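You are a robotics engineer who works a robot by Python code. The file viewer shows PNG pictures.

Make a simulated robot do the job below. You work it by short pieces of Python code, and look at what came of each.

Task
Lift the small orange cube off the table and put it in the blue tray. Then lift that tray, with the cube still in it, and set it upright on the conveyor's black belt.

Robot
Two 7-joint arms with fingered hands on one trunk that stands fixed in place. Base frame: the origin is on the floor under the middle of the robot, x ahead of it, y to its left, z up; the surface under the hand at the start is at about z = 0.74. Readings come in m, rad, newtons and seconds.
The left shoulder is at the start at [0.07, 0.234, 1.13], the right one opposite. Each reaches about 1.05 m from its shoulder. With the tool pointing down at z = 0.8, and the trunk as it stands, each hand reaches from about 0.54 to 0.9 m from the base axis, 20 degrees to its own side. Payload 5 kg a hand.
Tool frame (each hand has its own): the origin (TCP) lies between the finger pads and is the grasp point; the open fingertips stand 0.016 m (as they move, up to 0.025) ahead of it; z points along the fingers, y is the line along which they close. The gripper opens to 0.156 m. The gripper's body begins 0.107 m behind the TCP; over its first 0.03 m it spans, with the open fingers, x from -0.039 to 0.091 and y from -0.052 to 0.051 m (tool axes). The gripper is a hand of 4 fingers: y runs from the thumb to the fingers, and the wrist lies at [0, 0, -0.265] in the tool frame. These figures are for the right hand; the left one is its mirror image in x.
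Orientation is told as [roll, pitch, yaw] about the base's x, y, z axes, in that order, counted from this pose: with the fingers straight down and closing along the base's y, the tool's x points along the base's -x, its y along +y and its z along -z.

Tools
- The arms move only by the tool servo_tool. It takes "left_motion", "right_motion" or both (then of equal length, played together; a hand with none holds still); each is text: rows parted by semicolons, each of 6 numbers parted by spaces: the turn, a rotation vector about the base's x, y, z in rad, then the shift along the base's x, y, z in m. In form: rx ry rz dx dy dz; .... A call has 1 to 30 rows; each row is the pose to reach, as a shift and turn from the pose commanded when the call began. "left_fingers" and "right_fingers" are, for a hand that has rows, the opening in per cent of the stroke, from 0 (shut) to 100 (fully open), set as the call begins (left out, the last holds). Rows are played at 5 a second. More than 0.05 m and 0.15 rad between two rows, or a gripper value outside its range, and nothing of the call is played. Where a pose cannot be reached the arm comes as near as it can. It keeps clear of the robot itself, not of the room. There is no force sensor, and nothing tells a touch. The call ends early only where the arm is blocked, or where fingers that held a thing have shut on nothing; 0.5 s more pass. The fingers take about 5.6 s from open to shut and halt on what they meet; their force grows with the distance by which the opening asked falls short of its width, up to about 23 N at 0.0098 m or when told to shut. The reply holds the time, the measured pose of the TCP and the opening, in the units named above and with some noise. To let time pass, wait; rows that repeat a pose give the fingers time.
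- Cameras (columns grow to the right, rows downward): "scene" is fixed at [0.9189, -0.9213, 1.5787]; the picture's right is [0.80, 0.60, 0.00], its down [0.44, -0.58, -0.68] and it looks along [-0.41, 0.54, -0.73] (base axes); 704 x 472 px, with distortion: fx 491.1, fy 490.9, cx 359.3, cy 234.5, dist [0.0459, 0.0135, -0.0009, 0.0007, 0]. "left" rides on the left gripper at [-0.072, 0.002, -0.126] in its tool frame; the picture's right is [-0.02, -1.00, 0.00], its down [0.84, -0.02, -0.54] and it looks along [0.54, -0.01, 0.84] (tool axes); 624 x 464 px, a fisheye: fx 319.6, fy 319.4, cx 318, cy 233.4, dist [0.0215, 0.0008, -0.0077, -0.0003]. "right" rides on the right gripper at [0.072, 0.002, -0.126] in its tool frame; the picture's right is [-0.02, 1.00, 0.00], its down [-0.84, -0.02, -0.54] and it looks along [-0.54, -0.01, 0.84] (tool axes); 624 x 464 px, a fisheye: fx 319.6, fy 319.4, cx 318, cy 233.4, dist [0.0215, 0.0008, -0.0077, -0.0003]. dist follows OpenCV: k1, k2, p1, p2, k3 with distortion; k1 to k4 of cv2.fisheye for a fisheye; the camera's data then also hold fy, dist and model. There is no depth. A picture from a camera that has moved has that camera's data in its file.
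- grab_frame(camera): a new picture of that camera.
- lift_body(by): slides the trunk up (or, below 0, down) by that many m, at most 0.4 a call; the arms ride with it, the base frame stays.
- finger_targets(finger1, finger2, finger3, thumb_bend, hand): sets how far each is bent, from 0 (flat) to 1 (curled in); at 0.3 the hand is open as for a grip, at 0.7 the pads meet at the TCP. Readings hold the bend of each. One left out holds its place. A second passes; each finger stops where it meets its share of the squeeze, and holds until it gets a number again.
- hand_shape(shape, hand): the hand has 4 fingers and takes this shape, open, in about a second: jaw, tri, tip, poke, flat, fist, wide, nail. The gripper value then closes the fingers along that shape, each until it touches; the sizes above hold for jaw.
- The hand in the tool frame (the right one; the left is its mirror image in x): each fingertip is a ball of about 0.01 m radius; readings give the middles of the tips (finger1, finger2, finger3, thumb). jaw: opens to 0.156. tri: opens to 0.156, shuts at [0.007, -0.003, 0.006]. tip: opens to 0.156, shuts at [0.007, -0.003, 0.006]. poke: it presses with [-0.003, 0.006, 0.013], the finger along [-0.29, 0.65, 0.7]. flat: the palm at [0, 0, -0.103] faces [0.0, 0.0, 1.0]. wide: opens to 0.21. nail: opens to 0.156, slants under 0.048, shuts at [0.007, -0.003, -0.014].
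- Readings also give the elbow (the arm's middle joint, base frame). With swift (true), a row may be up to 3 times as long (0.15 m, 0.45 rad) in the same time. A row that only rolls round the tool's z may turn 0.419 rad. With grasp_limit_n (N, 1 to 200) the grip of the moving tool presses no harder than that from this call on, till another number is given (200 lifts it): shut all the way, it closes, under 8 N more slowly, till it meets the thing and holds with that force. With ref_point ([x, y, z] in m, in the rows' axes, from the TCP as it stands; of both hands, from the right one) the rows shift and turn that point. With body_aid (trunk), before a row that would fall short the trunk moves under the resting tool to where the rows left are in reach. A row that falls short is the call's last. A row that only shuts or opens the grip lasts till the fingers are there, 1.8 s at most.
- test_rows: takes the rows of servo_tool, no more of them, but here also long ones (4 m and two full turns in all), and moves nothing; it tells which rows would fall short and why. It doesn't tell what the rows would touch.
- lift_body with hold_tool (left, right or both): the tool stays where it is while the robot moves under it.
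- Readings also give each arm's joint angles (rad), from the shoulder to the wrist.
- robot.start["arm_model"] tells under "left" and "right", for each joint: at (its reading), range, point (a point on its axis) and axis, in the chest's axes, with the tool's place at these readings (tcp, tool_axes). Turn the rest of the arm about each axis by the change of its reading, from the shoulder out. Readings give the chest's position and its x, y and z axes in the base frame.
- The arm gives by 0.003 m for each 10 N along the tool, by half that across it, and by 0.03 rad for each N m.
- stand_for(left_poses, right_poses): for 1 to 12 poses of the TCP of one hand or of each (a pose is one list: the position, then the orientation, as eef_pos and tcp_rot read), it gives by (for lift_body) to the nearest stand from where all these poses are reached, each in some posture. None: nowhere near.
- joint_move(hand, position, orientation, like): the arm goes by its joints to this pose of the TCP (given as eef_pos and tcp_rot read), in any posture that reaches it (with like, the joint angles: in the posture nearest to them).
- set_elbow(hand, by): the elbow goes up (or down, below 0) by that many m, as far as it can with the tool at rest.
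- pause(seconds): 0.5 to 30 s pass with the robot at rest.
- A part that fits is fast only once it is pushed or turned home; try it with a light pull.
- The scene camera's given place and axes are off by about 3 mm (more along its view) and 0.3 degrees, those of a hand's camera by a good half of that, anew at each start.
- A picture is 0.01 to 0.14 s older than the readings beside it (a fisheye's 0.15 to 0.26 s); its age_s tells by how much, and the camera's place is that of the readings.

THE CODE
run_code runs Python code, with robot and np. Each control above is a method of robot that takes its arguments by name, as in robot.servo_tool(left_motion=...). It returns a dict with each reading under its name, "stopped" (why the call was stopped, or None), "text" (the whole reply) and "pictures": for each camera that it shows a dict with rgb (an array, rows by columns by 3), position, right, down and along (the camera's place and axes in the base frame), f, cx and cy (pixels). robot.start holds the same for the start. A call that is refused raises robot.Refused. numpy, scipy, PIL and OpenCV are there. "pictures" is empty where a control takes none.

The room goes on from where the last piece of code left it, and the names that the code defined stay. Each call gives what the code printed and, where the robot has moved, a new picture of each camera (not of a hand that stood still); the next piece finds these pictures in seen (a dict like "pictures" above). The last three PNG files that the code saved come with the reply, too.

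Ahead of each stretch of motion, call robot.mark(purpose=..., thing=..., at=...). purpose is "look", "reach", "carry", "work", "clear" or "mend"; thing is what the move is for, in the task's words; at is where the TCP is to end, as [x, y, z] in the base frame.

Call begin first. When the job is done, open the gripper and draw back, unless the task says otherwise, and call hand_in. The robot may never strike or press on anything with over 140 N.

Request:
begin()

```text
The code runs in /workdir/runs/start0.
clock: 0.0
left_eef_pos: [0.4486, -0.0651, 1.0519]
left_tcp_rot: [0.001, 0.001, -0.001]
left_finger_gap: 0.1561
left_shape: jaw
left_bend: [0.3, 0.3, 0.3, 0.3]
left_fingertips: [[-0.0224, 0.0877, 0.006], [0.0222, 0.0882, 0.0059], [0.022, -0.088, 0.0061], [-0.0224, -0.0879, 0.0053]]
left_joint angles: [1.616, 0.349, -1.196, 1.707, -1.47, 1.951, -0.187]
left_elbow: [0.4098, 0.3237, 1.1593]
right_eef_pos: [0.461, -0.4854, 1.0099]
right_tcp_rot: [-0.001, 0.0, 0.002]
right_finger_gap: 0.1558
right_shape: jaw
right_bend: [0.3, 0.3, 0.3, 0.3]
right_fingertips: [[0.0218, 0.0874, 0.0059], [-0.0224, 0.0867, 0.0052], [-0.0226, -0.0879, 0.0064], [0.0225, -0.0873, 0.0061]]
right_joint angles: [0.808, 1.731, -0.559, 1.808, -1.4, 1.791, 1.724]
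right_elbow: [0.063, -0.5824, 1.1777]
trunk travel left (down, up): [-0.515, 0.425]
chest position: [-0.0004, -0.0003, 1.1307]
chest axes: [[1.0, -0.0002, -0.0001], [0.0002, 1.0, 0.0002], [0.0001, -0.0002, 1.0]]
at 0 s; pictures: scene, right, left
```

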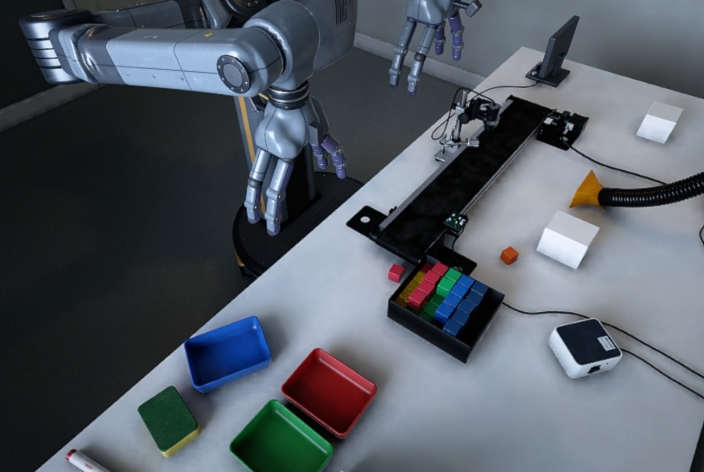

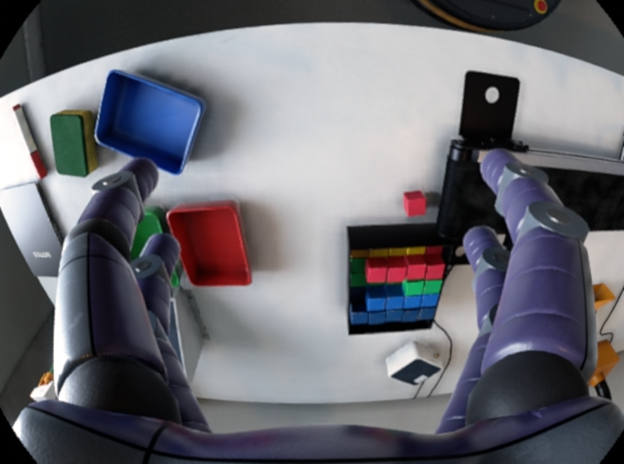

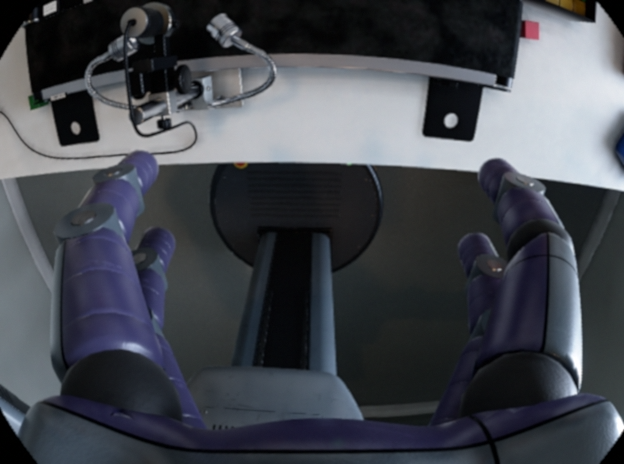

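```python
import cv2, json
from PIL import Image
S=robot.start
print(S.keys())
for k,p in S['pictures'].items():
    print(k,{a:(b if a!='rgb' else b.shape) for a,b in p.items()})
print(S['arm_model'])
def up(p,box,s,name):
    im=Image.fromarray(p['rgb']).crop(box); im=im.resize((im.width*s,im.height*s),Image.BICUBIC); im.save(name)
P0=S['pictures']
up(P0['scene'],(330,70,630,370),4,'a.png')
up(P0['scene'],(120,290,400,472),4,'b.png')
up(P0['right'],(0,0,624,464),2,'c.png')
```

```text
dict_keys(['stopped', 'text', 'clock', 'left_eef_pos', 'left_tcp_rot', 'left_finger_gap', 'left_shape', 'left_bend', 'left_fingertips', 'left_joint angles', 'left_elbow', 'right_eef_pos', 'right_tcp_rot', 'right_finger_gap', 'right_shape', 'right_bend', 'right_fingertips', 'right_joint angles', 'right_elbow', 'trunk travel left (down, up)', 'chest position', 'chest axes', 'pictures', 'arm_model'])
scene {'position': array([ 0.9189, -0.9213,  1.5787]), 'right': array([0.7964, 0.6048, 0.    ]), 'down': array([ 0.4433, -0.5837, -0.6803]), 'along': array([-0.4114,  0.5418, -0.733 ]), 'f': 491.1, 'cx': 359.3, 'cy': 234.5, 'fy': 490.9, 'dist': array([ 0.0459,  0.0135, -0.0009,  0.0007,  0.    ]), 'model': 'radial', 'age_s': 0.029, 'rgb': (472, 704, 3)}
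right {'position': array([ 0.3893, -0.4842,  1.1357]), 'right': array([2.450e-02, 9.997e-01, 2.000e-04]), 'down': array([ 0.8372, -0.0207,  0.5465]), 'along': array([ 0.5464, -0.0132, -0.8374]), 'f': 319.6, 'cx': 318.0, 'cy': 233.4, 'fy': 319.4, 'dist': array([ 0.0215,  0.0008, -0.0077, -0.0003]), 'model': 'fisheye', 'age_s': 0.236, 'rgb': (464, 624, 3)}
left {'position': array([ 0.5207, -0.0644,  1.1787]), 'right': array([ 2.300e-02, -9.997e-01, -1.000e-04]), 'down': array([-0.8381, -0.0193,  0.5452]), 'along': array([-0.5451, -0.0124, -0.8383]), 'f': 319.6, 'cx': 318.0, 'cy': 233.4, 'fy': 319.4, 'dist': array([ 0.0215,  0.0008, -0.0077, -0.0003]), 'model': 'fisheye', 'age_s': 0.195, 'rgb': (464, 624, 3)}
{'left': {'at': [1.61635, 0.34959, -1.19573, 1.70658, -1.46957, 1.95093, -0.18623], 'range': [[-1.15192, 2.96706], [-0.40143, 2.56563], [-2.56563, 2.56563], [0.03491, 2.51327], [-2.86234, 2.86234], [-2.00713, 2.00713], [-3.00197, 3.00197]], 'point': [[0.0699, 0.1572, 0.0001], [0.0699, 0.2338, 0.0], [0.1688, 0.2699, 0.0046], [0.4096, 0.3255, 0.0276], [0.4647, 0.2094, 0.0809], [0.4473, -0.0654, 0.1876], [0.4474, -0.0654, 0.1326]], 'axis': [[0.0, -1.0, 0.0002], [-0.0457, 0.0002, 0.999], [-0.9385, -0.3425, -0.0429], [0.1679, -0.3443, -0.9237], [-0.1718, 0.9125, -0.3714], [0.9827, 0.1851, 0.0002], [-0.0002, 0.0003, 1.0]], 'slides': [False, False, False, False, False, False, False], 'tcp': [0.4474, -0.0655, -0.077], 'tool_axes': [[-1.0, 0.0001, -0.0002], [0.0001, 1.0, -0.0003], [0.0002, -0.0003, -1.0]]}, 'right': {'at': [0.80791, 1.73172, -0.55816, 1.80834, -1.39906, 1.79141, 1.72491], 'range': [[-1.15192, 2.96706], [-0.40143, 2.56563], [-2.56563, 2.56563], [0.03491, 2.51327], [-2.86234, 2.86234], [-2.00713, 2.00713], [-3.00197, 3.00197]], 'point': [[0.0699, -0.1567, 0.0001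], [0.0699, -0.2333, 0.0001], [0.0576, -0.3374, 0.0118], [0.0608, -0.583, 0.0474], [0.1949, -0.5949, 0.0825], [0.4616, -0.4848, 0.1454], [0.4616, -0.4848, 0.0904]], 'axis': [[0.0, -1.0, 0.0002], [-0.6909, -0.0002, -0.723], [-0.1158, -0.9871, 0.1109], [-0.2395, 0.1361, 0.9613], [0.9642, 0.1498, 0.219], [-0.1535, 0.9882, -0.0004], [0.0001, -0.0004, -1.0]], 'slides': [False, False, False, False, False, False, False], 'tcp': [0.4616, -0.4849, -0.1192], 'tool_axes': [[-1.0, 0.0, -0.0001], [0.0, 1.0, -0.0004], [0.0001, -0.0004, -1.0]]}}
at 0 s; pictures: a.png, b.png, c.png
```

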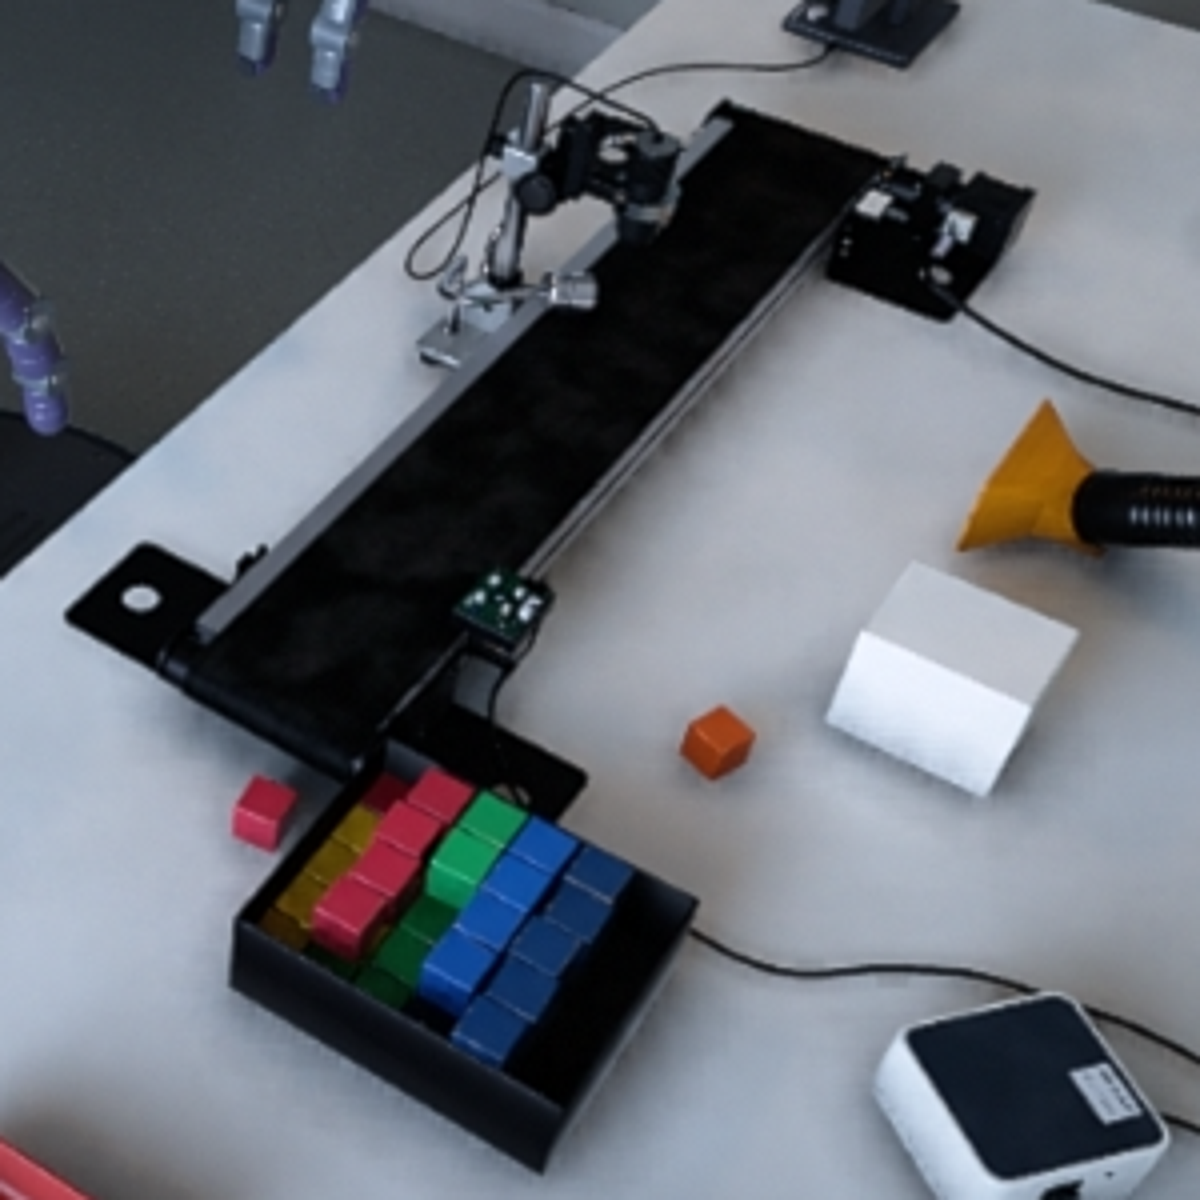

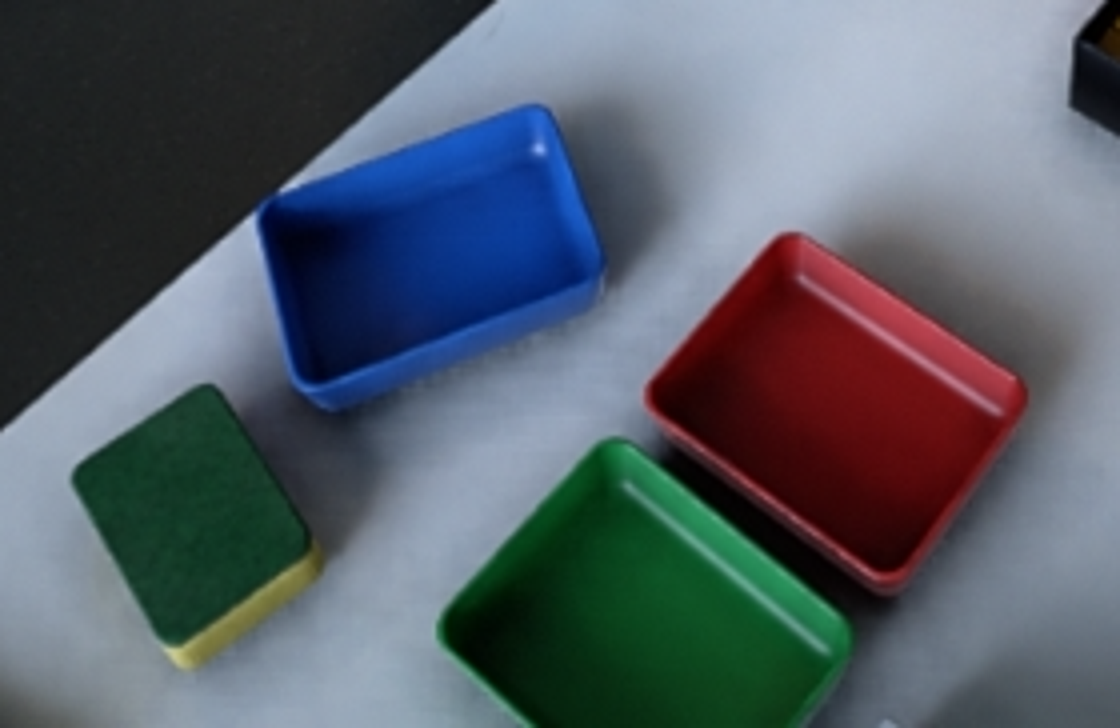

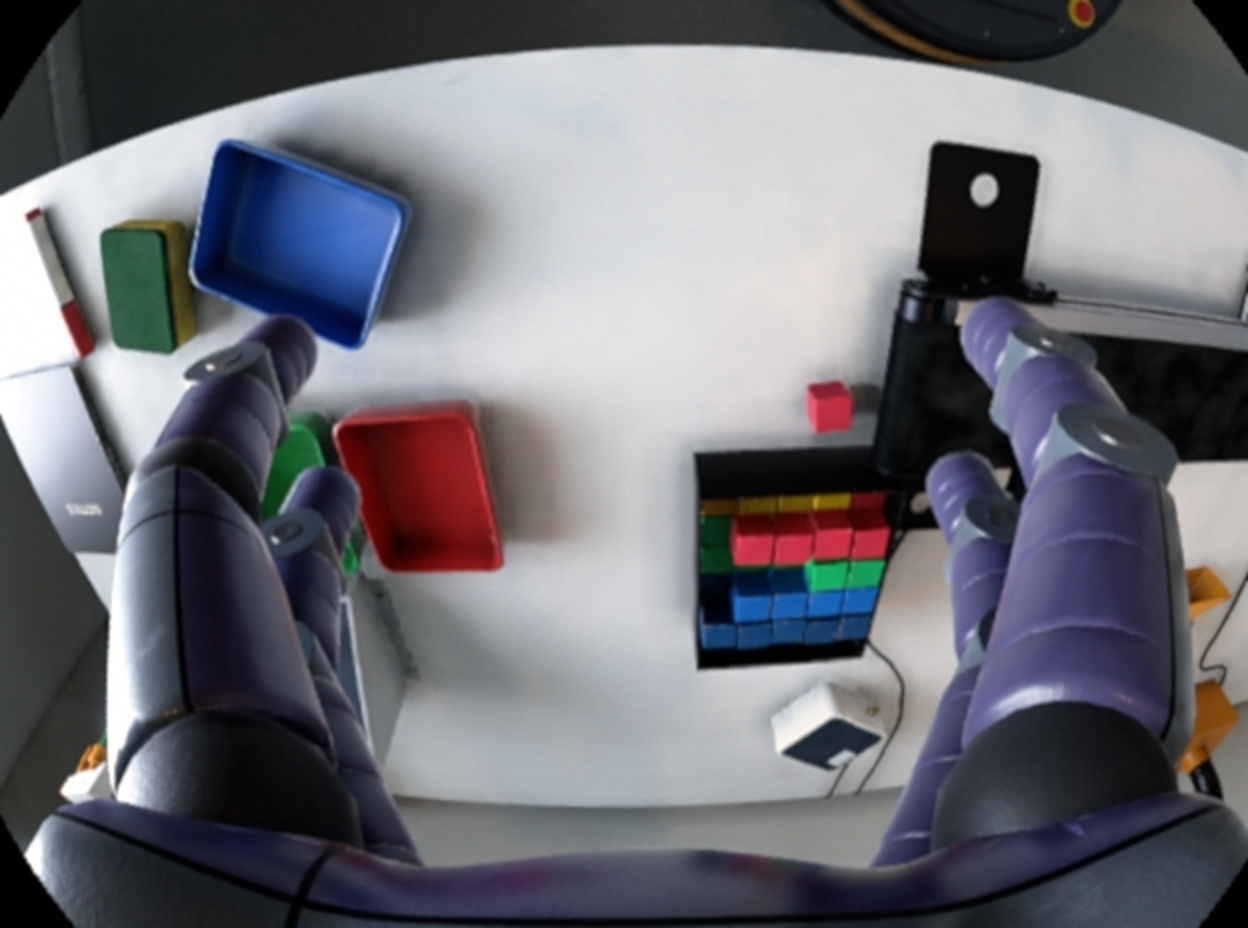

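```python
from scipy.spatial.transform import Rotation as Rot
from scipy.optimize import least_squares
def KD(p): return np.array([[p['f'],0,p['cx']],[0,p['fy'],p['cy']],[0,0,1.]]), np.array(p['dist'],float)
def Rm(p):
    R=np.array([p['right'],p['down'],p['along']],float).T
    u,s,vt=np.linalg.svd(R); return u@vt
def ray(p,uv):
    K,D=KD(p); a=np.array(uv,float).reshape(-1,1,2)
    n=(cv2.fisheye.undistortPoints(a,K,D) if p['model']=='fisheye' else cv2.undistortPoints(a,K,D)).reshape(-1,2)
    d=np.c_[n,np.ones(len(n))]@Rm(p).T
    d/=np.linalg.norm(d,axis=1)[:,None]
    return d[0] if np.ndim(uv)==1 else d
def proj(p,X):
    K,D=KD(p); X1=np.array(X,float).reshape(-1,3); c=(X1-p['position'])@Rm(p)
    if p['model']=='fisheye':
        r=np.hypot(c[:,0],c[:,1])+1e-12; th=np.arctan2(r,c[:,2]); td=th*(1+D[0]*th**2+D[1]*th**4+D[2]*th**6+D[3]*th**8)
        uv=np.c_[K[0,0]*td*c[:,0]/r+K[0,2],K[1,1]*td*c[:,1]/r+K[1,2]]
    else:
        x=c[:,0]/c[:,2];y=c[:,1]/c[:,2];r2=x*x+y*y;k=1+D[0]*r2+D[1]*r2**2+D[4]*r2**3
        uv=np.c_[K[0,0]*(x*k+2*D[2]*x*y+D[3]*(r2+2*x*x))+K[0,2],K[1,1]*(y*k+D[2]*(r2+2*y*y)+2*D[3]*x*y)+K[1,2]]
    return uv[0] if np.ndim(X)==1 else uv
def onz(p,uv,z):
    d=ray(p,uv); o=p['position']
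    return o+d*((z-o[2])/d[...,2])[...,None] if np.ndim(uv)>1 else o+d*(z-o[2])/d[2]
def tri(*obs):
    A=np.zeros((3,3));b=np.zeros(3)
    for p,uv in obs:
        d=ray(p,uv);M=np.eye(3)-np.outer(d,d);A+=M;b+=M@p['position']
    X=np.linalg.solve(A,b)
    return X.round(4),[np.round(proj(p,X)-uv,1) for p,uv in obs]
def ortho(p,z,x0,x1,y0,y1,res,name,grid=0.05):
    xs=np.arange(x0,x1,res);ys=np.arange(y0,y1,res)
    XX,YY=np.meshgrid(xs,ys,indexing='ij')
    uv=proj(p,np.c_[XX.ravel(),YY.ravel(),np.full(XX.size,z)]).reshape(*XX.shape,2).astype(np.float32)
    im=cv2.remap(p['rgb'],uv[...,0],uv[...,1],cv2.INTER_CUBIC)
    im=(255*(im/255.)**0.7).astype(np.uint8)
    for x in np.arange(np.ceil(x0/grid)*grid,x1,grid):
        r=int(round((x-x0)/res)); im[r:r+1,::4]=(255,255,0); cv2.putText(im,'%.2f'%x,(2,r-2),0,0.4,(255,255,0),1)
    for y in np.arange(np.ceil(y0/grid)*grid,y1,grid):
        c=int(round((y-y0)/res)); im[::4,c:c+1]=(255,255,0); cv2.putText(im,'%.2f'%y,(c+2,12),0,0.4,(255,255,0),1)
    Image.fromarray(im).save(name)
sc,rc,lc=P0['scene'],P0['right'],P0['left']
A=lambda u,v:np.array([330+(u+.5)/4-.5,70+(v+.5)/4-.5]);B=lambda u,v:np.array([120+(u+.5)/4-.5,290+(v+.5)/4-.5]);C=lambda u,v:np.array([(u+.5)/2-.5,(v+.5)/2-.5])
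print('hole',tri((sc,A(141,598)),(rc,C(985,189)),(lc,[451,120.5])))
print('red cube top',tri((sc,A(266,797)),(rc,C(832,412))))
print('tray c1',tri((sc,B(262,207)),(rc,C(224,143))))
print('tray c2',tri((sc,B(543,106)),(rc,C(410,203))))
print('tray c3',tri((sc,B(603,270)),(rc,C(360,346))))
print('tray c4',tri((sc,B(302,390)),(rc,C(192,279))))
print('rail end',tri((sc,A(203,633)),(rc,C(960,310)),(lc,[496,79])))
print('cube top',onz(sc,A(720,728),0.765))
ortho(sc,0.74,0.3,1.0,-0.95,0.4,0.001,'a.png')
ortho(rc,0.74,0.3,1.0,-0.95,0.4,0.001,'b.png')
up(lc,(0,0,624,200),3,'c.png')
```

```text
hole (array([ 0.4338, -0.2577,  0.7444]), [array([0.7, 0.8]), array([ 1. , -0.5]), array([0.8, 1. ])])
red cube top (array([ 0.5871, -0.3578,  0.7714]), [array([-0.5,  0.4]), array([0.8, 0.5])])
tray c1 (array([ 0.3806, -0.7353,  0.778 ]), [array([2.2, 0.5]), array([-2.4, -1.8])])
tray c2 (array([ 0.4391, -0.6176,  0.7734]), [array([ 1.3, -0. ]), array([-1.7, -1.2])])
tray c3 (array([ 0.5254, -0.6648,  0.7774]), [array([ 1.1, -0.1]), array([-1.3, -0.8])])
tray c4 (array([ 0.4643, -0.7828,  0.7785]), [array([1.7, 0.2]), array([-1.7, -1.1])])
rail end (array([ 0.5047, -0.2922,  0.7908]), [array([ 1.8, -0.1]), array([-1.3, -0.2]), array([0.4, 2.5])])
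cube top [ 0.75390493 -0.16240762  0.765     ]
at 0 s; pictures: a.png, b.png, c.png
```

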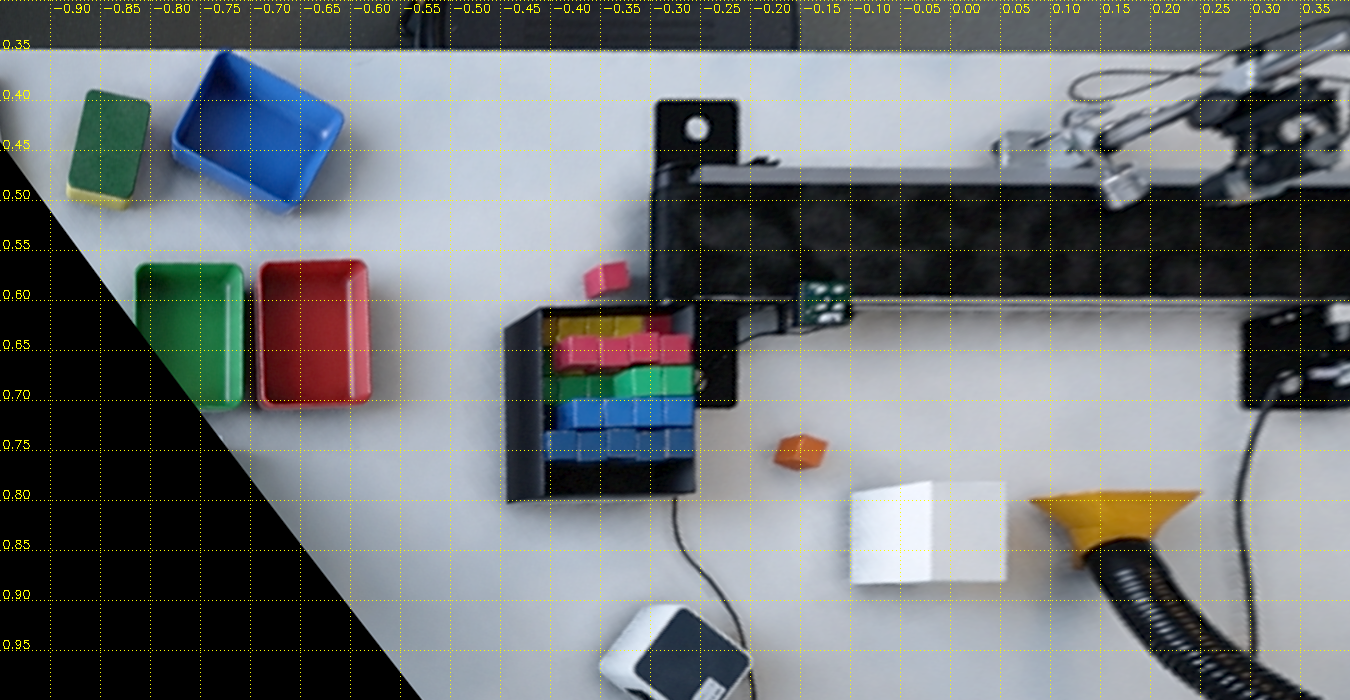

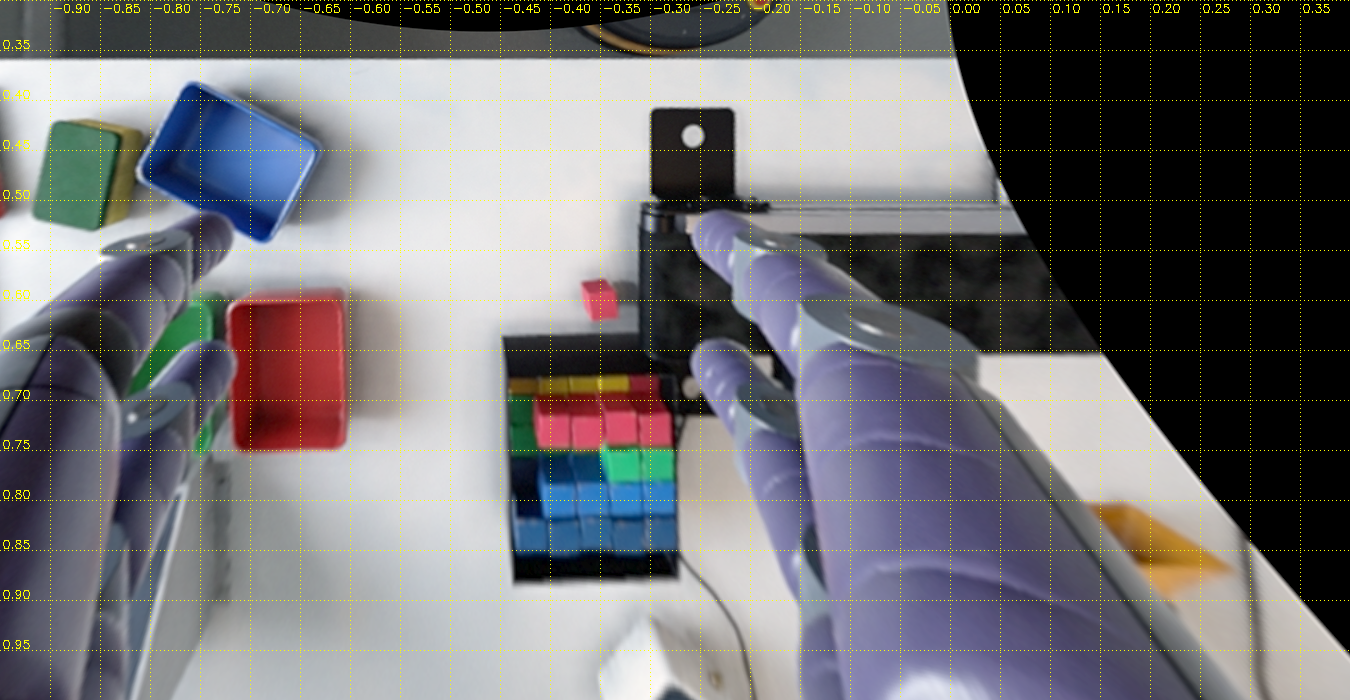

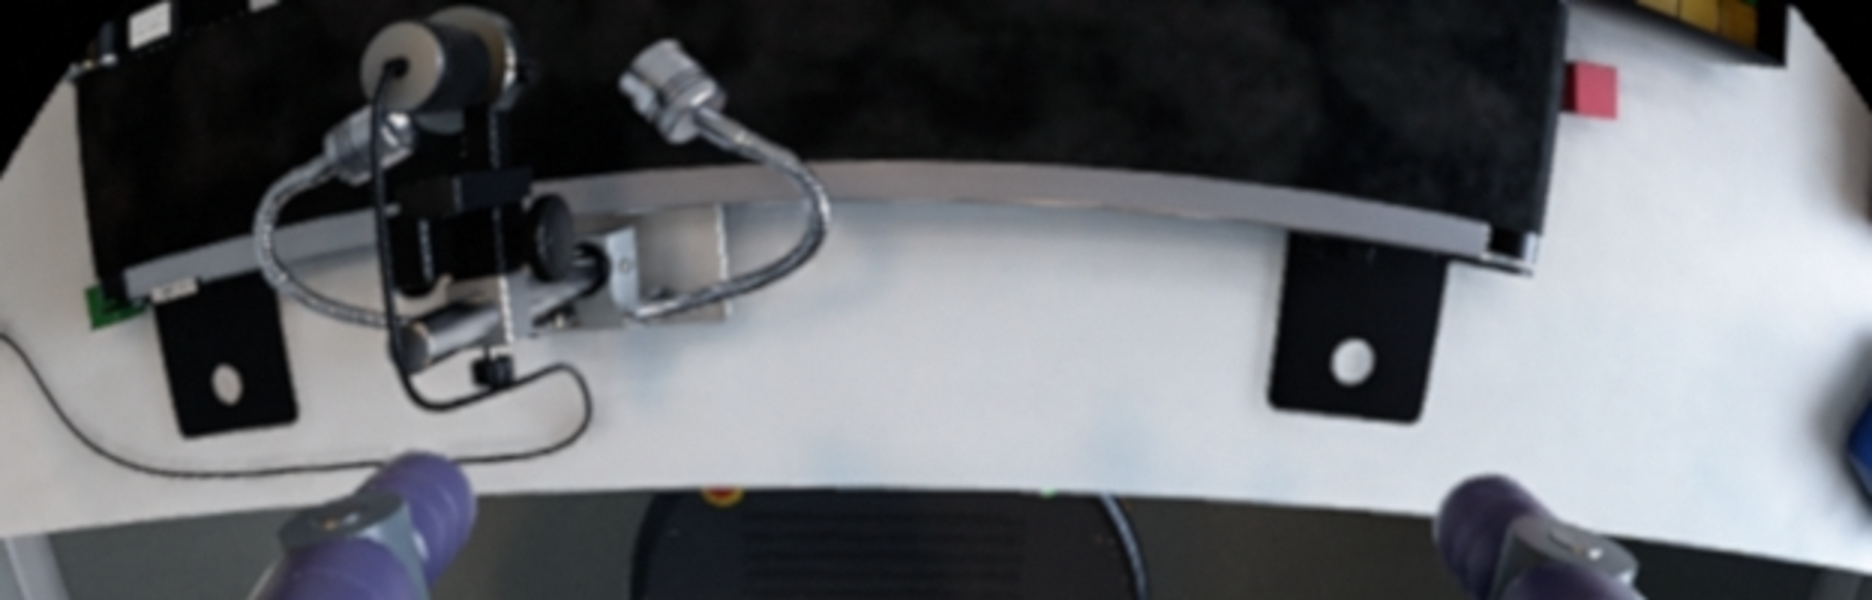

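```python
def avg(cam,n=8):
    ps=[robot.grab_frame(camera=cam)['pictures'][cam] for i in range(n)]
    p=dict(ps[-1]); p['rgb']=np.clip(np.mean([q['rgb'].astype(float) for q in ps],0)+.5,0,255).astype(np.uint8)
    for k in('position','right','down','along'): p[k]=np.mean([q[k] for q in ps],0)
    return p
sc=avg('scene');rc=avg('right');lc=avg('left')
def upg(p,box,s,name,g=0.7,pts=None,lines=None):
    a=(255*(p['rgb']/255.)**g).astype(np.uint8)
    im=Image.fromarray(a).crop(box); im=np.array(im.resize((im.width*s,im.height*s),Image.BICUBIC))
    f=lambda X:((proj(p,np.array(X,float))-box[:2]+.5)*s-.5)
    if pts is not None:
        for q in f(pts): cv2.circle(im,tuple(int(round(v)) for v in q),2,(0,255,0),-1)
    for L in (lines or []): cv2.polylines(im,[np.round(f(L)).astype(np.int32)],False,(0,255,0),1,cv2.LINE_AA)
    Image.fromarray(im).save(name)
upg(sc,(490,236,530,276),20,'a.png',1)
upg(sc,(370,170,490,290),9,'b.png',0.5)
upg(sc,(420,70,540,190),9,'c.png',0.5)
```

```text
at 0 s; pictures: a.png, b.png, c.png
```

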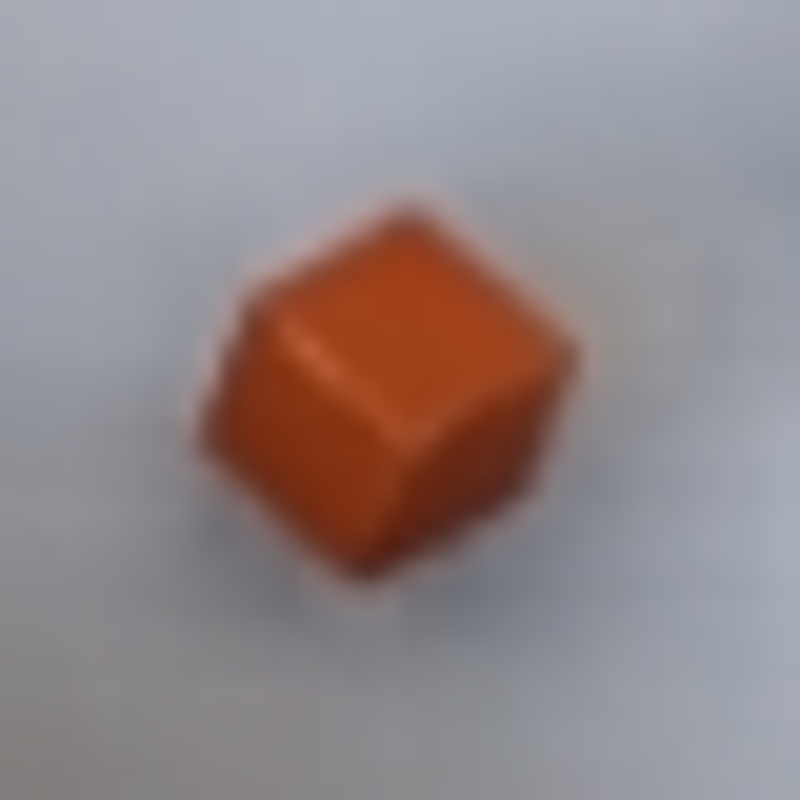

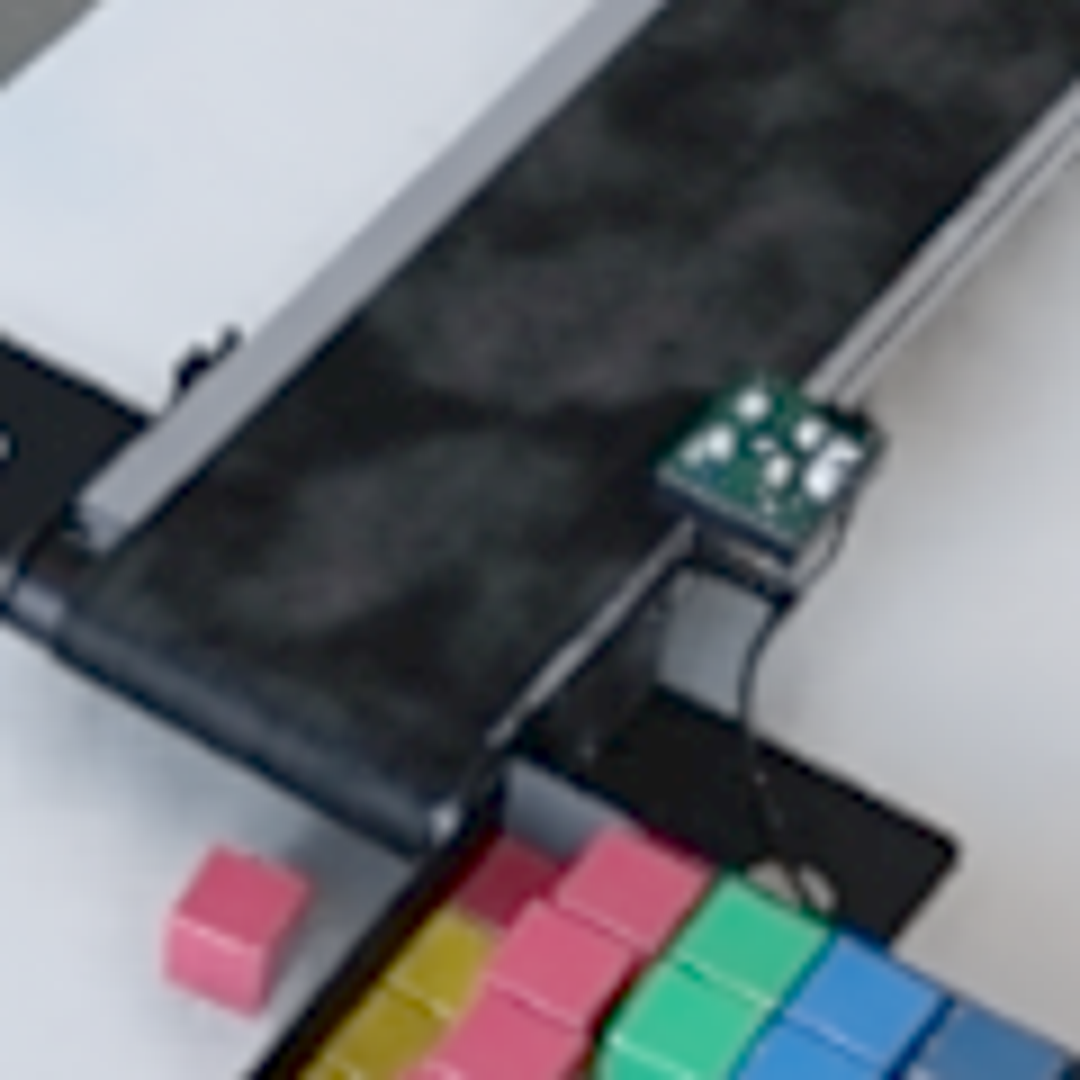

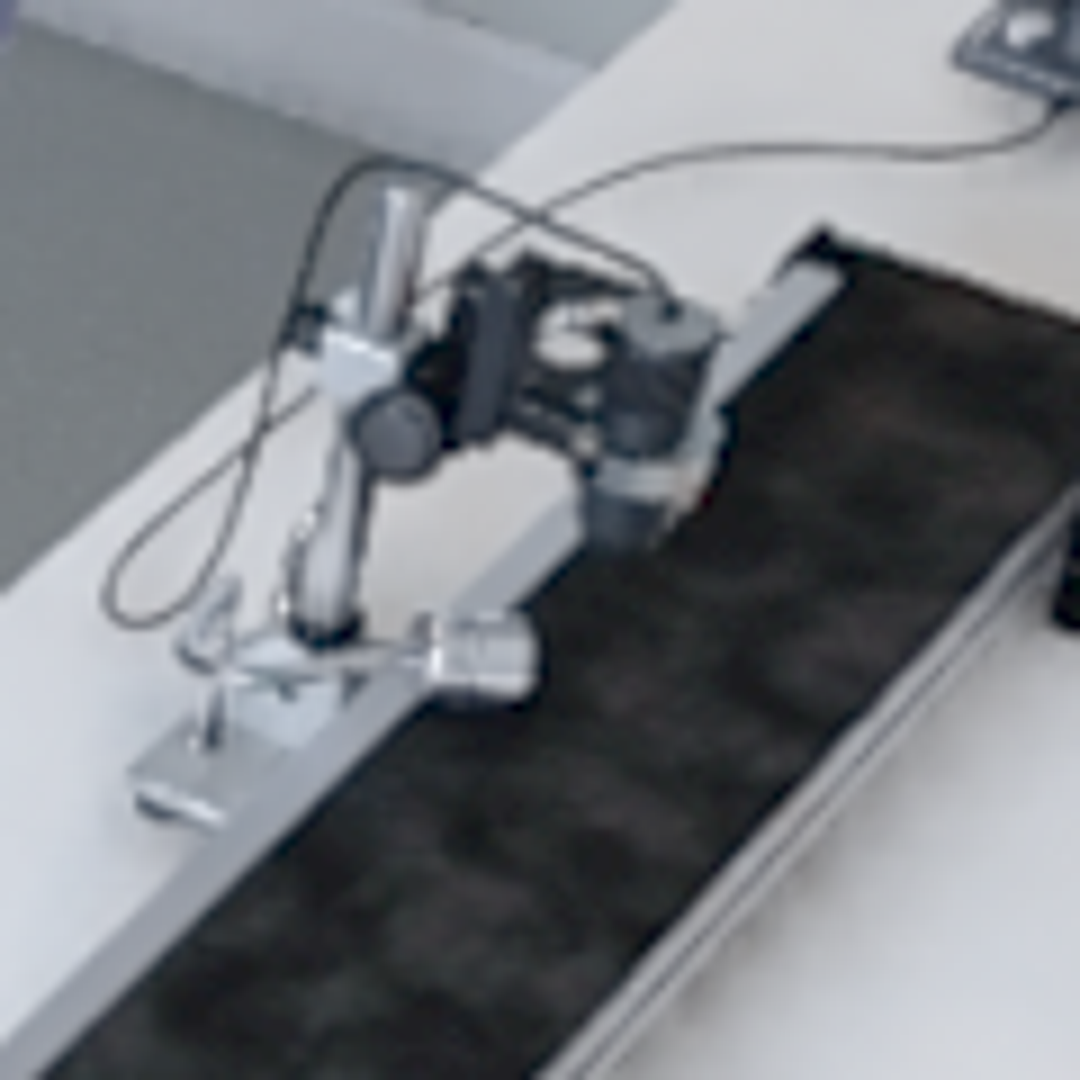

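```python
U=lambda box,s:(lambda u,v:np.array([box[0]+(u+.5)/s-.5,box[1]+(v+.5)/s-.5]))
a=U((490,236),20);b=U((370,170),9);c=U((420,70),9);l=U((0,0),3)
def cubepts(q,z0):
    x,y,yaw,s=q; R=Rot.from_euler('z',yaw).as_matrix()
    return np.array([[sx*s/2,sy*s/2,h*s] for h in(1,0) for sx,sy in((-1,-1),(-1,1),(1,1),(1,-1))])@R.T+[x,y,z0]
obs={0:a(245,300),1:a(412,190),2:a(590,348),3:a(412,455),4:a(190,442),7:a(360,598),6:a(535,495)}
for z0 in(0.74,0.744):
    r=least_squares(lambda q:np.concatenate([proj(sc,cubepts(q,z0)[i])-o for i,o in obs.items()]),[0.754,-0.162,-0.3,0.025]);print(r.x,np.degrees(r.x[2]),np.abs(r.fun).max())
print('lamp',tri((sc,c(480,660)),(lc,l(672,90))))
print('scope top',tri((sc,c(672,312)),(lc,l(398,67))))
print('pole top',tri((sc,c(402,195)),(lc,l(412,345))))
print('base corner',tri((sc,c(130,778)),(lc,l(728,318))))
print('rail far end',tri((sc,c(820,268)),(lc,l(127,283))))
for z in (0.785,0.79,0.8):
    print(z,'belt near edge',onz(sc,[b(130,528),b(668,0)],z).round(3).tolist(),'far edge',onz(sc,[b(805,385),b(1080,78)],z).round(3).tolist())
    print('  left near edge',onz(lc,[l(1000,163),l(1480,224)],z).round(3).tolist(),' right near',onz(rc,[C(1120,337),C(1240,349)],z).round(3).tolist(),'far',onz(rc,[C(1200,461)],z).round(3).tolist())
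for z in (0.8,0.81,0.82):
    print('pcb',onz(sc,[b(655,465),b(760,370),b(885,435),b(795,550)],z).round(3).tolist())
print('white',onz(sc,[A(826,720),A(985,797)],0.74).round(3))
for z in (0.78,0.79,0.8): print(onz(sc,[A(862,630),A(1030,706),A(1078,632),A(915,562)],z).round(3).tolist())
upg(sc,(170,300,290,405),9,'a.png',0.7)
upg(rc,(85,60,215,185),8,'b.png',0.7)
```

```text
[ 0.75502594 -0.16222799 -0.33735583  0.02598278] -19.32906531425234 0.4347665717187965
[ 0.7558075  -0.16584822 -0.33735584  0.02585886] -19.329065688054982 0.43476657755428505
lamp (array([0.5436, 0.0298, 0.847 ]), [array([-0.5,  0. ]), array([-0.7, -0.9])])
scope top (array([0.5553, 0.0827, 0.9318]), [array([-0.3,  0.1]), array([-0.6, -0.5])])
pole top (array([0.4762, 0.0826, 0.9381]), [array([ 0.4, -0. ]), array([0.7, 0.9])])
base corner (array([0.4451, 0.0333, 0.7584]), [array([0.3, 0.1]), array([0.2, 0.5])])
rail far end (array([0.5078, 0.3375, 0.8005]), [array([-0.1,  0. ]), array([-0.1, -0.1])])
0.785 belt near edge [[0.506, -0.286, 0.785], [0.508, -0.03, 0.785]] far edge [[0.614, -0.141, 0.785], [0.614, 0.009, 0.785]]
  left near edge [[0.514, -0.082, 0.785], [0.513, -0.289, 0.785]]  right near [[0.517, -0.148, 0.785], [0.516, 0.001, 0.785]] far [[0.624, 0.003, 0.785]]
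0.79 belt near edge [[0.508, -0.29, 0.79], [0.51, -0.035, 0.79]] far edge [[0.616, -0.146, 0.79], [0.616, 0.003, 0.79]]
  left near edge [[0.514, -0.082, 0.79], [0.513, -0.286, 0.79]]  right near [[0.515, -0.153, 0.79], [0.514, -0.006, 0.79]] far [[0.62, -0.004, 0.79]]
0.8 belt near edge [[0.514, -0.298, 0.8], [0.515, -0.047, 0.8]] far edge [[0.619, -0.156, 0.8], [0.62, -0.009, 0.8]]
  left near edge [[0.514, -0.081, 0.8], [0.513, -0.28, 0.8]]  right near [[0.512, -0.162, 0.8], [0.511, -0.02, 0.8]] far [[0.614, -0.018, 0.8]]
pcb [[0.604, -0.203, 0.8], [0.608, -0.158, 0.8], [0.644, -0.159, 0.8], [0.646, -0.207, 0.8]]
pcb [[0.608, -0.212, 0.81], [0.612, -0.168, 0.81], [0.647, -0.169, 0.81], [0.649, -0.216, 0.81]]
pcb [[0.612, -0.221, 0.82], [0.616, -0.177, 0.82], [0.651, -0.179, 0.82], [0.653, -0.225, 0.82]]
white [[ 0.793 -0.098  0.74 ]
 [ 0.883 -0.099  0.74 ]]
[[0.788, -0.062, 0.78], [0.881, -0.062, 0.78], [0.882, 0.007, 0.78], [0.79, 0.007, 0.78]]
[[0.789, -0.073, 0.79], [0.881, -0.073, 0.79], [0.883, -0.004, 0.79], [0.791, -0.004, 0.79]]
[[0.791, -0.084, 0.8], [0.882, -0.084, 0.8], [0.883, -0.016, 0.8], [0.793, -0.016, 0.8]]
at 0 s; pictures: a.png, b.png
```

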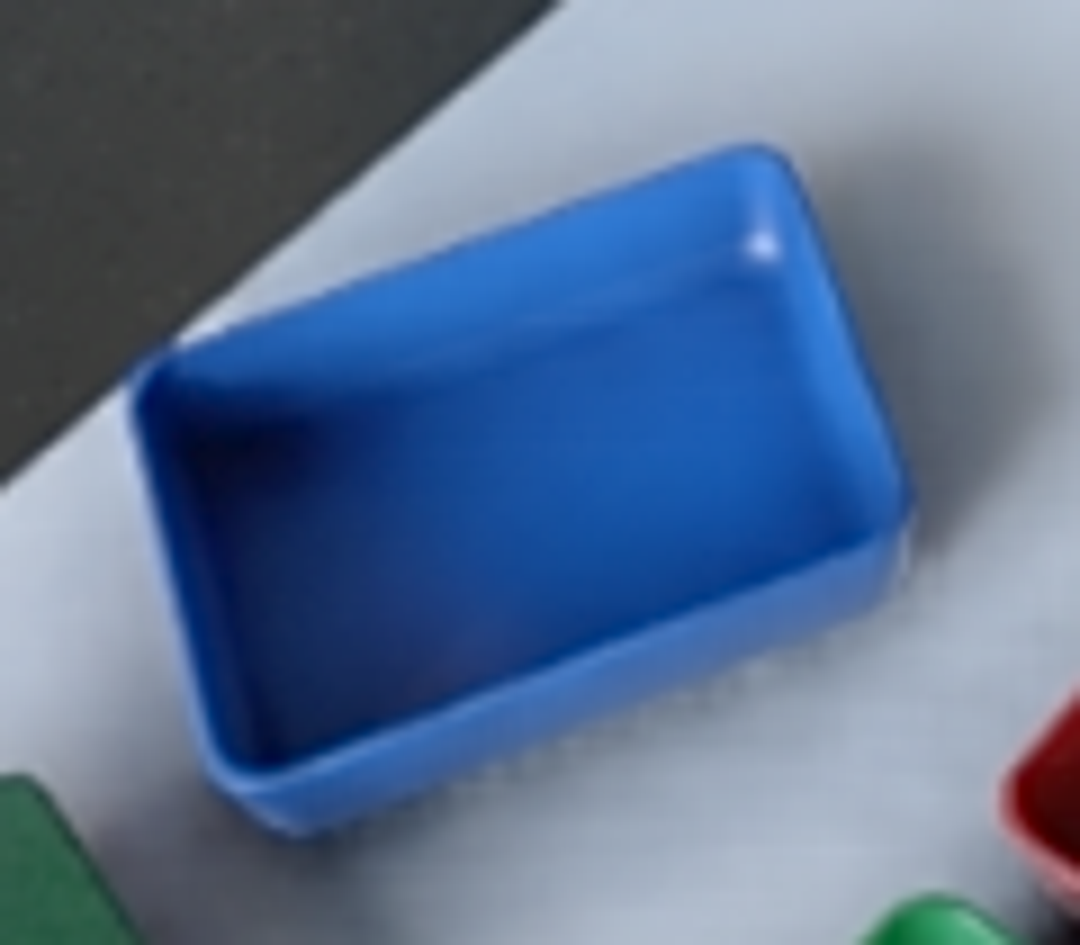

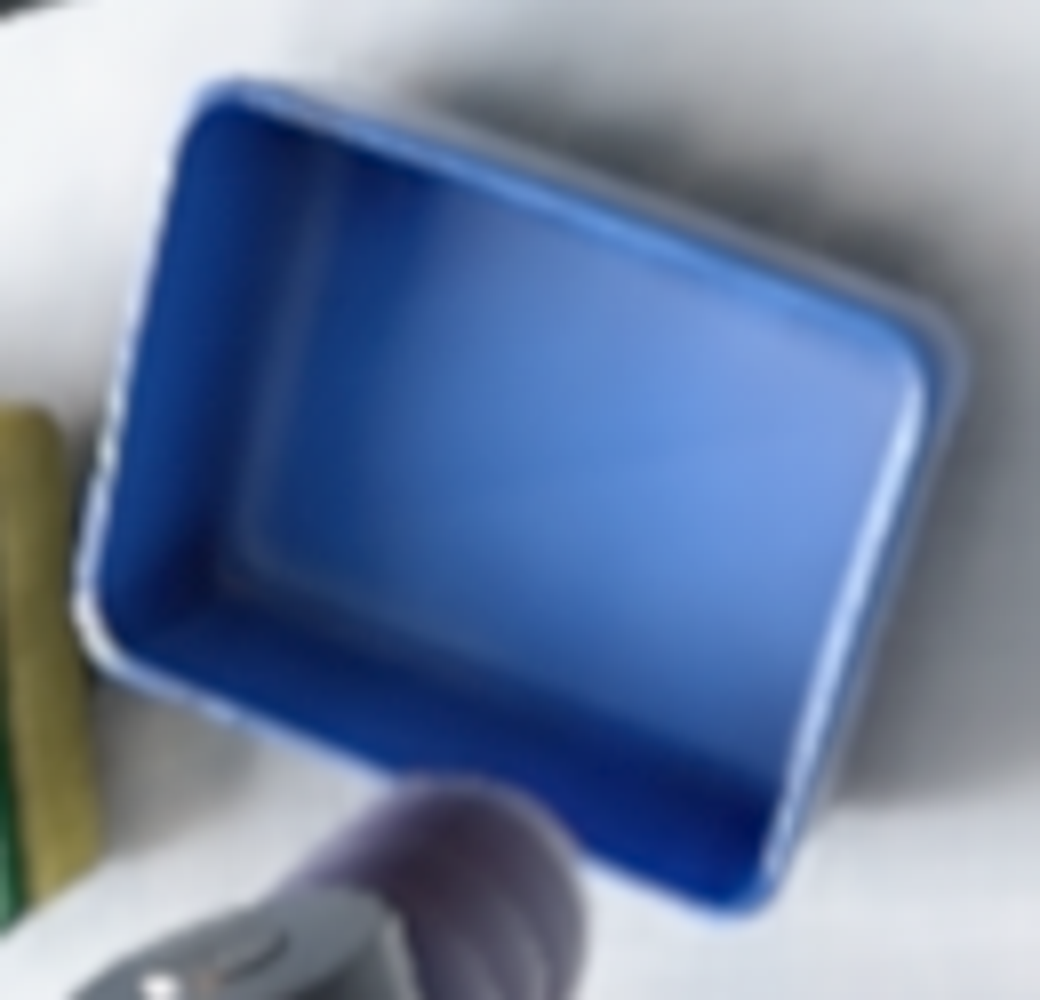

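```python
from scipy.interpolate import CubicSpline, BPoly
cmd={'right':[np.array(S['right_eef_pos'],float),0.0],'left':[np.array(S['left_eef_pos'],float),0.0]}
def ease(n):
    t=np.arange(1,n+1)/n; return 0.5-0.5*np.cos(np.pi*t)
def path(hand,ctrl,yaw,n,yawspan=(0,1)):
    p0,y0=cmd[hand]; c=np.array([p0]+[np.array(q,float) for q in ctrl])
    bz=BPoly(c[:,None,:],[0,1]); u=np.linspace(0,1,600); P=bz(u)
    s=np.r_[0,np.cumsum(np.linalg.norm(np.diff(P,axis=0),axis=1))]; s/=max(s[-1],1e-9)
    e=ease(n); Q=np.c_[[np.interp(e,s,P[:,i]) for i in range(3)]].T
    w=np.clip((e-yawspan[0])/(yawspan[1]-yawspan[0]),0,1)
    return np.c_[np.zeros((n,2)),(yaw-y0)*w,Q-p0]
def txt(rows): return '; '.join(' '.join('%.5f'%v for v in r) for r in rows)
def step(rows):
    d=np.diff(np.r_[np.zeros((1,6)),rows],axis=0); return np.linalg.norm(d[:,3:],axis=1).max().round(4),np.linalg.norm(d[:,:3],axis=1).max().round(3)
def go(right=None,left=None,**kw):
    a={}
    if right is not None:a['right_motion']=txt(right)
    if left is not None:a['left_motion']=txt(left)
    r=robot.servo_tool(**a,**kw)
    for h,rows in(('right',right),('left',left)):
        if rows is not None: cmd[h]=[cmd[h][0]+rows[-1,3:],cmd[h][1]+rows[-1,2]]
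    print('stopped:',r['stopped']);print(r['text']);print('cmd',cmd)
    return r
def xtool(yaw): return np.array([-np.cos(yaw),-np.sin(yaw),0])
def ytool(yaw): return np.array([-np.sin(yaw),np.cos(yaw),0])
yc=np.radians(70.7); cube=np.array([0.7555,-0.1635,0])
pre=cube-0.022*xtool(yc)+[0,0,0.84]
R1=path('right',[[0.62,-0.33,1.0],pre+[0,0,0.12],pre],yc,22,(0,0.9))
L1=path('left',[[0.4486,0.20,1.06]],0,22)
print(step(R1),step(L1))
print(robot.test_rows(right_motion=txt(R1),left_motion=txt(L1))['text'])
p0=cmd['right'][0]
keys=[(pre,70.7),(pre-[0,0,0.075],70.7),(pre+[0,0,0.06],70.7),([0.46,-0.68,0.88],62),([0.46,-0.68,0.77],62),([0.452,-0.70,0.77],62),([0.452,-0.70,0.9],62),([0.51,-0.4,0.91],76),([0.565,-0.08,0.9],90),([0.565,-0.08,0.82],90)]
K=np.array([np.r_[0,0,np.radians(y),np.array(p)-p0] for p,y in keys])
print(robot.test_rows(right_motion=txt(K),left_motion=txt(np.repeat(L1[-1:],len(K),0)))['text'])
```

```text
(np.float64(0.0371), np.float64(0.098)) (np.float64(0.0189), np.float64(0.0))
every row is in reach
left fingertips at the last pose, as now bent (base frame): [[0.47, 0.287, 1.055], [0.426, 0.287, 1.055], [0.426, 0.111, 1.055], [0.47, 0.111, 1.055]]
right fingertips at the last pose, as now bent (base frame): [[0.674, -0.134, 0.834], [0.689, -0.093, 0.834], [0.853, -0.15, 0.834], [0.838, -0.192, 0.834]]
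every row is in reach
left fingertips at the last pose, as now bent (base frame): [[0.47, 0.287, 1.055], [0.426, 0.287, 1.055], [0.426, 0.111, 1.055], [0.47, 0.111, 1.055]]
right fingertips at the last pose, as now bent (base frame): [[0.479, -0.102, 0.814], [0.479, -0.058, 0.814], [0.653, -0.058, 0.814], [0.653, -0.102, 0.814]]
at 0 s; pictures: scene
```

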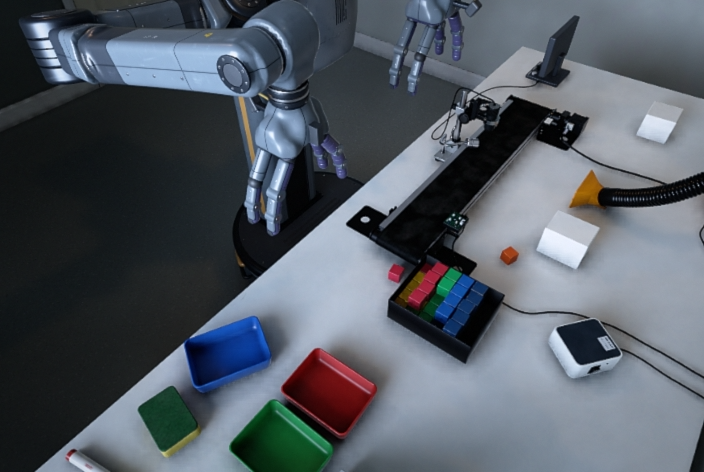

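```python
robot.mark(purpose='reach',thing='small orange cube',at=[float(pre[0]),float(pre[1]),0.768])
r=go(right=R1,left=L1,right_fingers=32)
rc1=avg('right',5); sc1=avg('scene',5); lc1=avg('left',3)
cp=cubepts([0.7555,-0.1635,np.radians(-19.3),0.0255],0.741)
upg(rc1,(0,0,624,464),2,'a.png',0.7,pts=cp)
```

```text
stopped: None
clock: 4.8
left_eef_pos: [0.4483, 0.2013, 1.0603]
left_tcp_rot: [0.001, 0.001, -0.001]
left_finger_gap: 0.1561
left_shape: jaw
left_bend: [0.3, 0.3, 0.3, 0.3]
left_fingertips: [[-0.0224, 0.0877, 0.006], [0.0222, 0.0882, 0.0059], [0.022, -0.088, 0.0061], [-0.0224, -0.0879, 0.0053]]
left_joint angles: [1.782, 1.134, -1.333, 2.009, -1.295, 1.915, -0.639]
left_elbow: [0.2407, 0.5382, 1.1716]
right_eef_pos: [0.7636, -0.1435, 0.8409]
right_tcp_rot: [0.002, -0.001, 1.23]
right_finger_gap: 0.0509
right_shape: jaw
right_bend: [0.57, 0.57, 0.57, 0.57]
right_fingertips: [[0.0219, 0.0343, 0.006], [-0.0216, 0.0342, 0.0064], [-0.0226, -0.0352, 0.0056], [0.0218, -0.0351, 0.0058]]
right_joint angles: [1.389, 0.442, -1.26, 0.916, -1.841, 1.651, 0.778]
right_elbow: [0.3974, -0.3547, 1.0816]
left joints allow a turn about the tool's z of: [2.269, -3.665]
right joints allow a turn about the tool's z of: [2.269, -3.665]
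trunk travel left (down, up): [-0.515, 0.425]
chest position: [-0.0002, 0.0001, 1.1305]
chest axes: [[1.0, 0.0, -0.0003], [0.0, 1.0, -0.0001], [0.0003, 0.0001, 1.0]]
cmd {'right': [array([ 0.76277132, -0.14273638,  0.84      ]), np.float64(1.233947781159991)], 'left': [array([0.4486, 0.2   , 1.06  ]), np.float64(0.0)]}
at 5 s; pictures: scene, right, left, a.png
```

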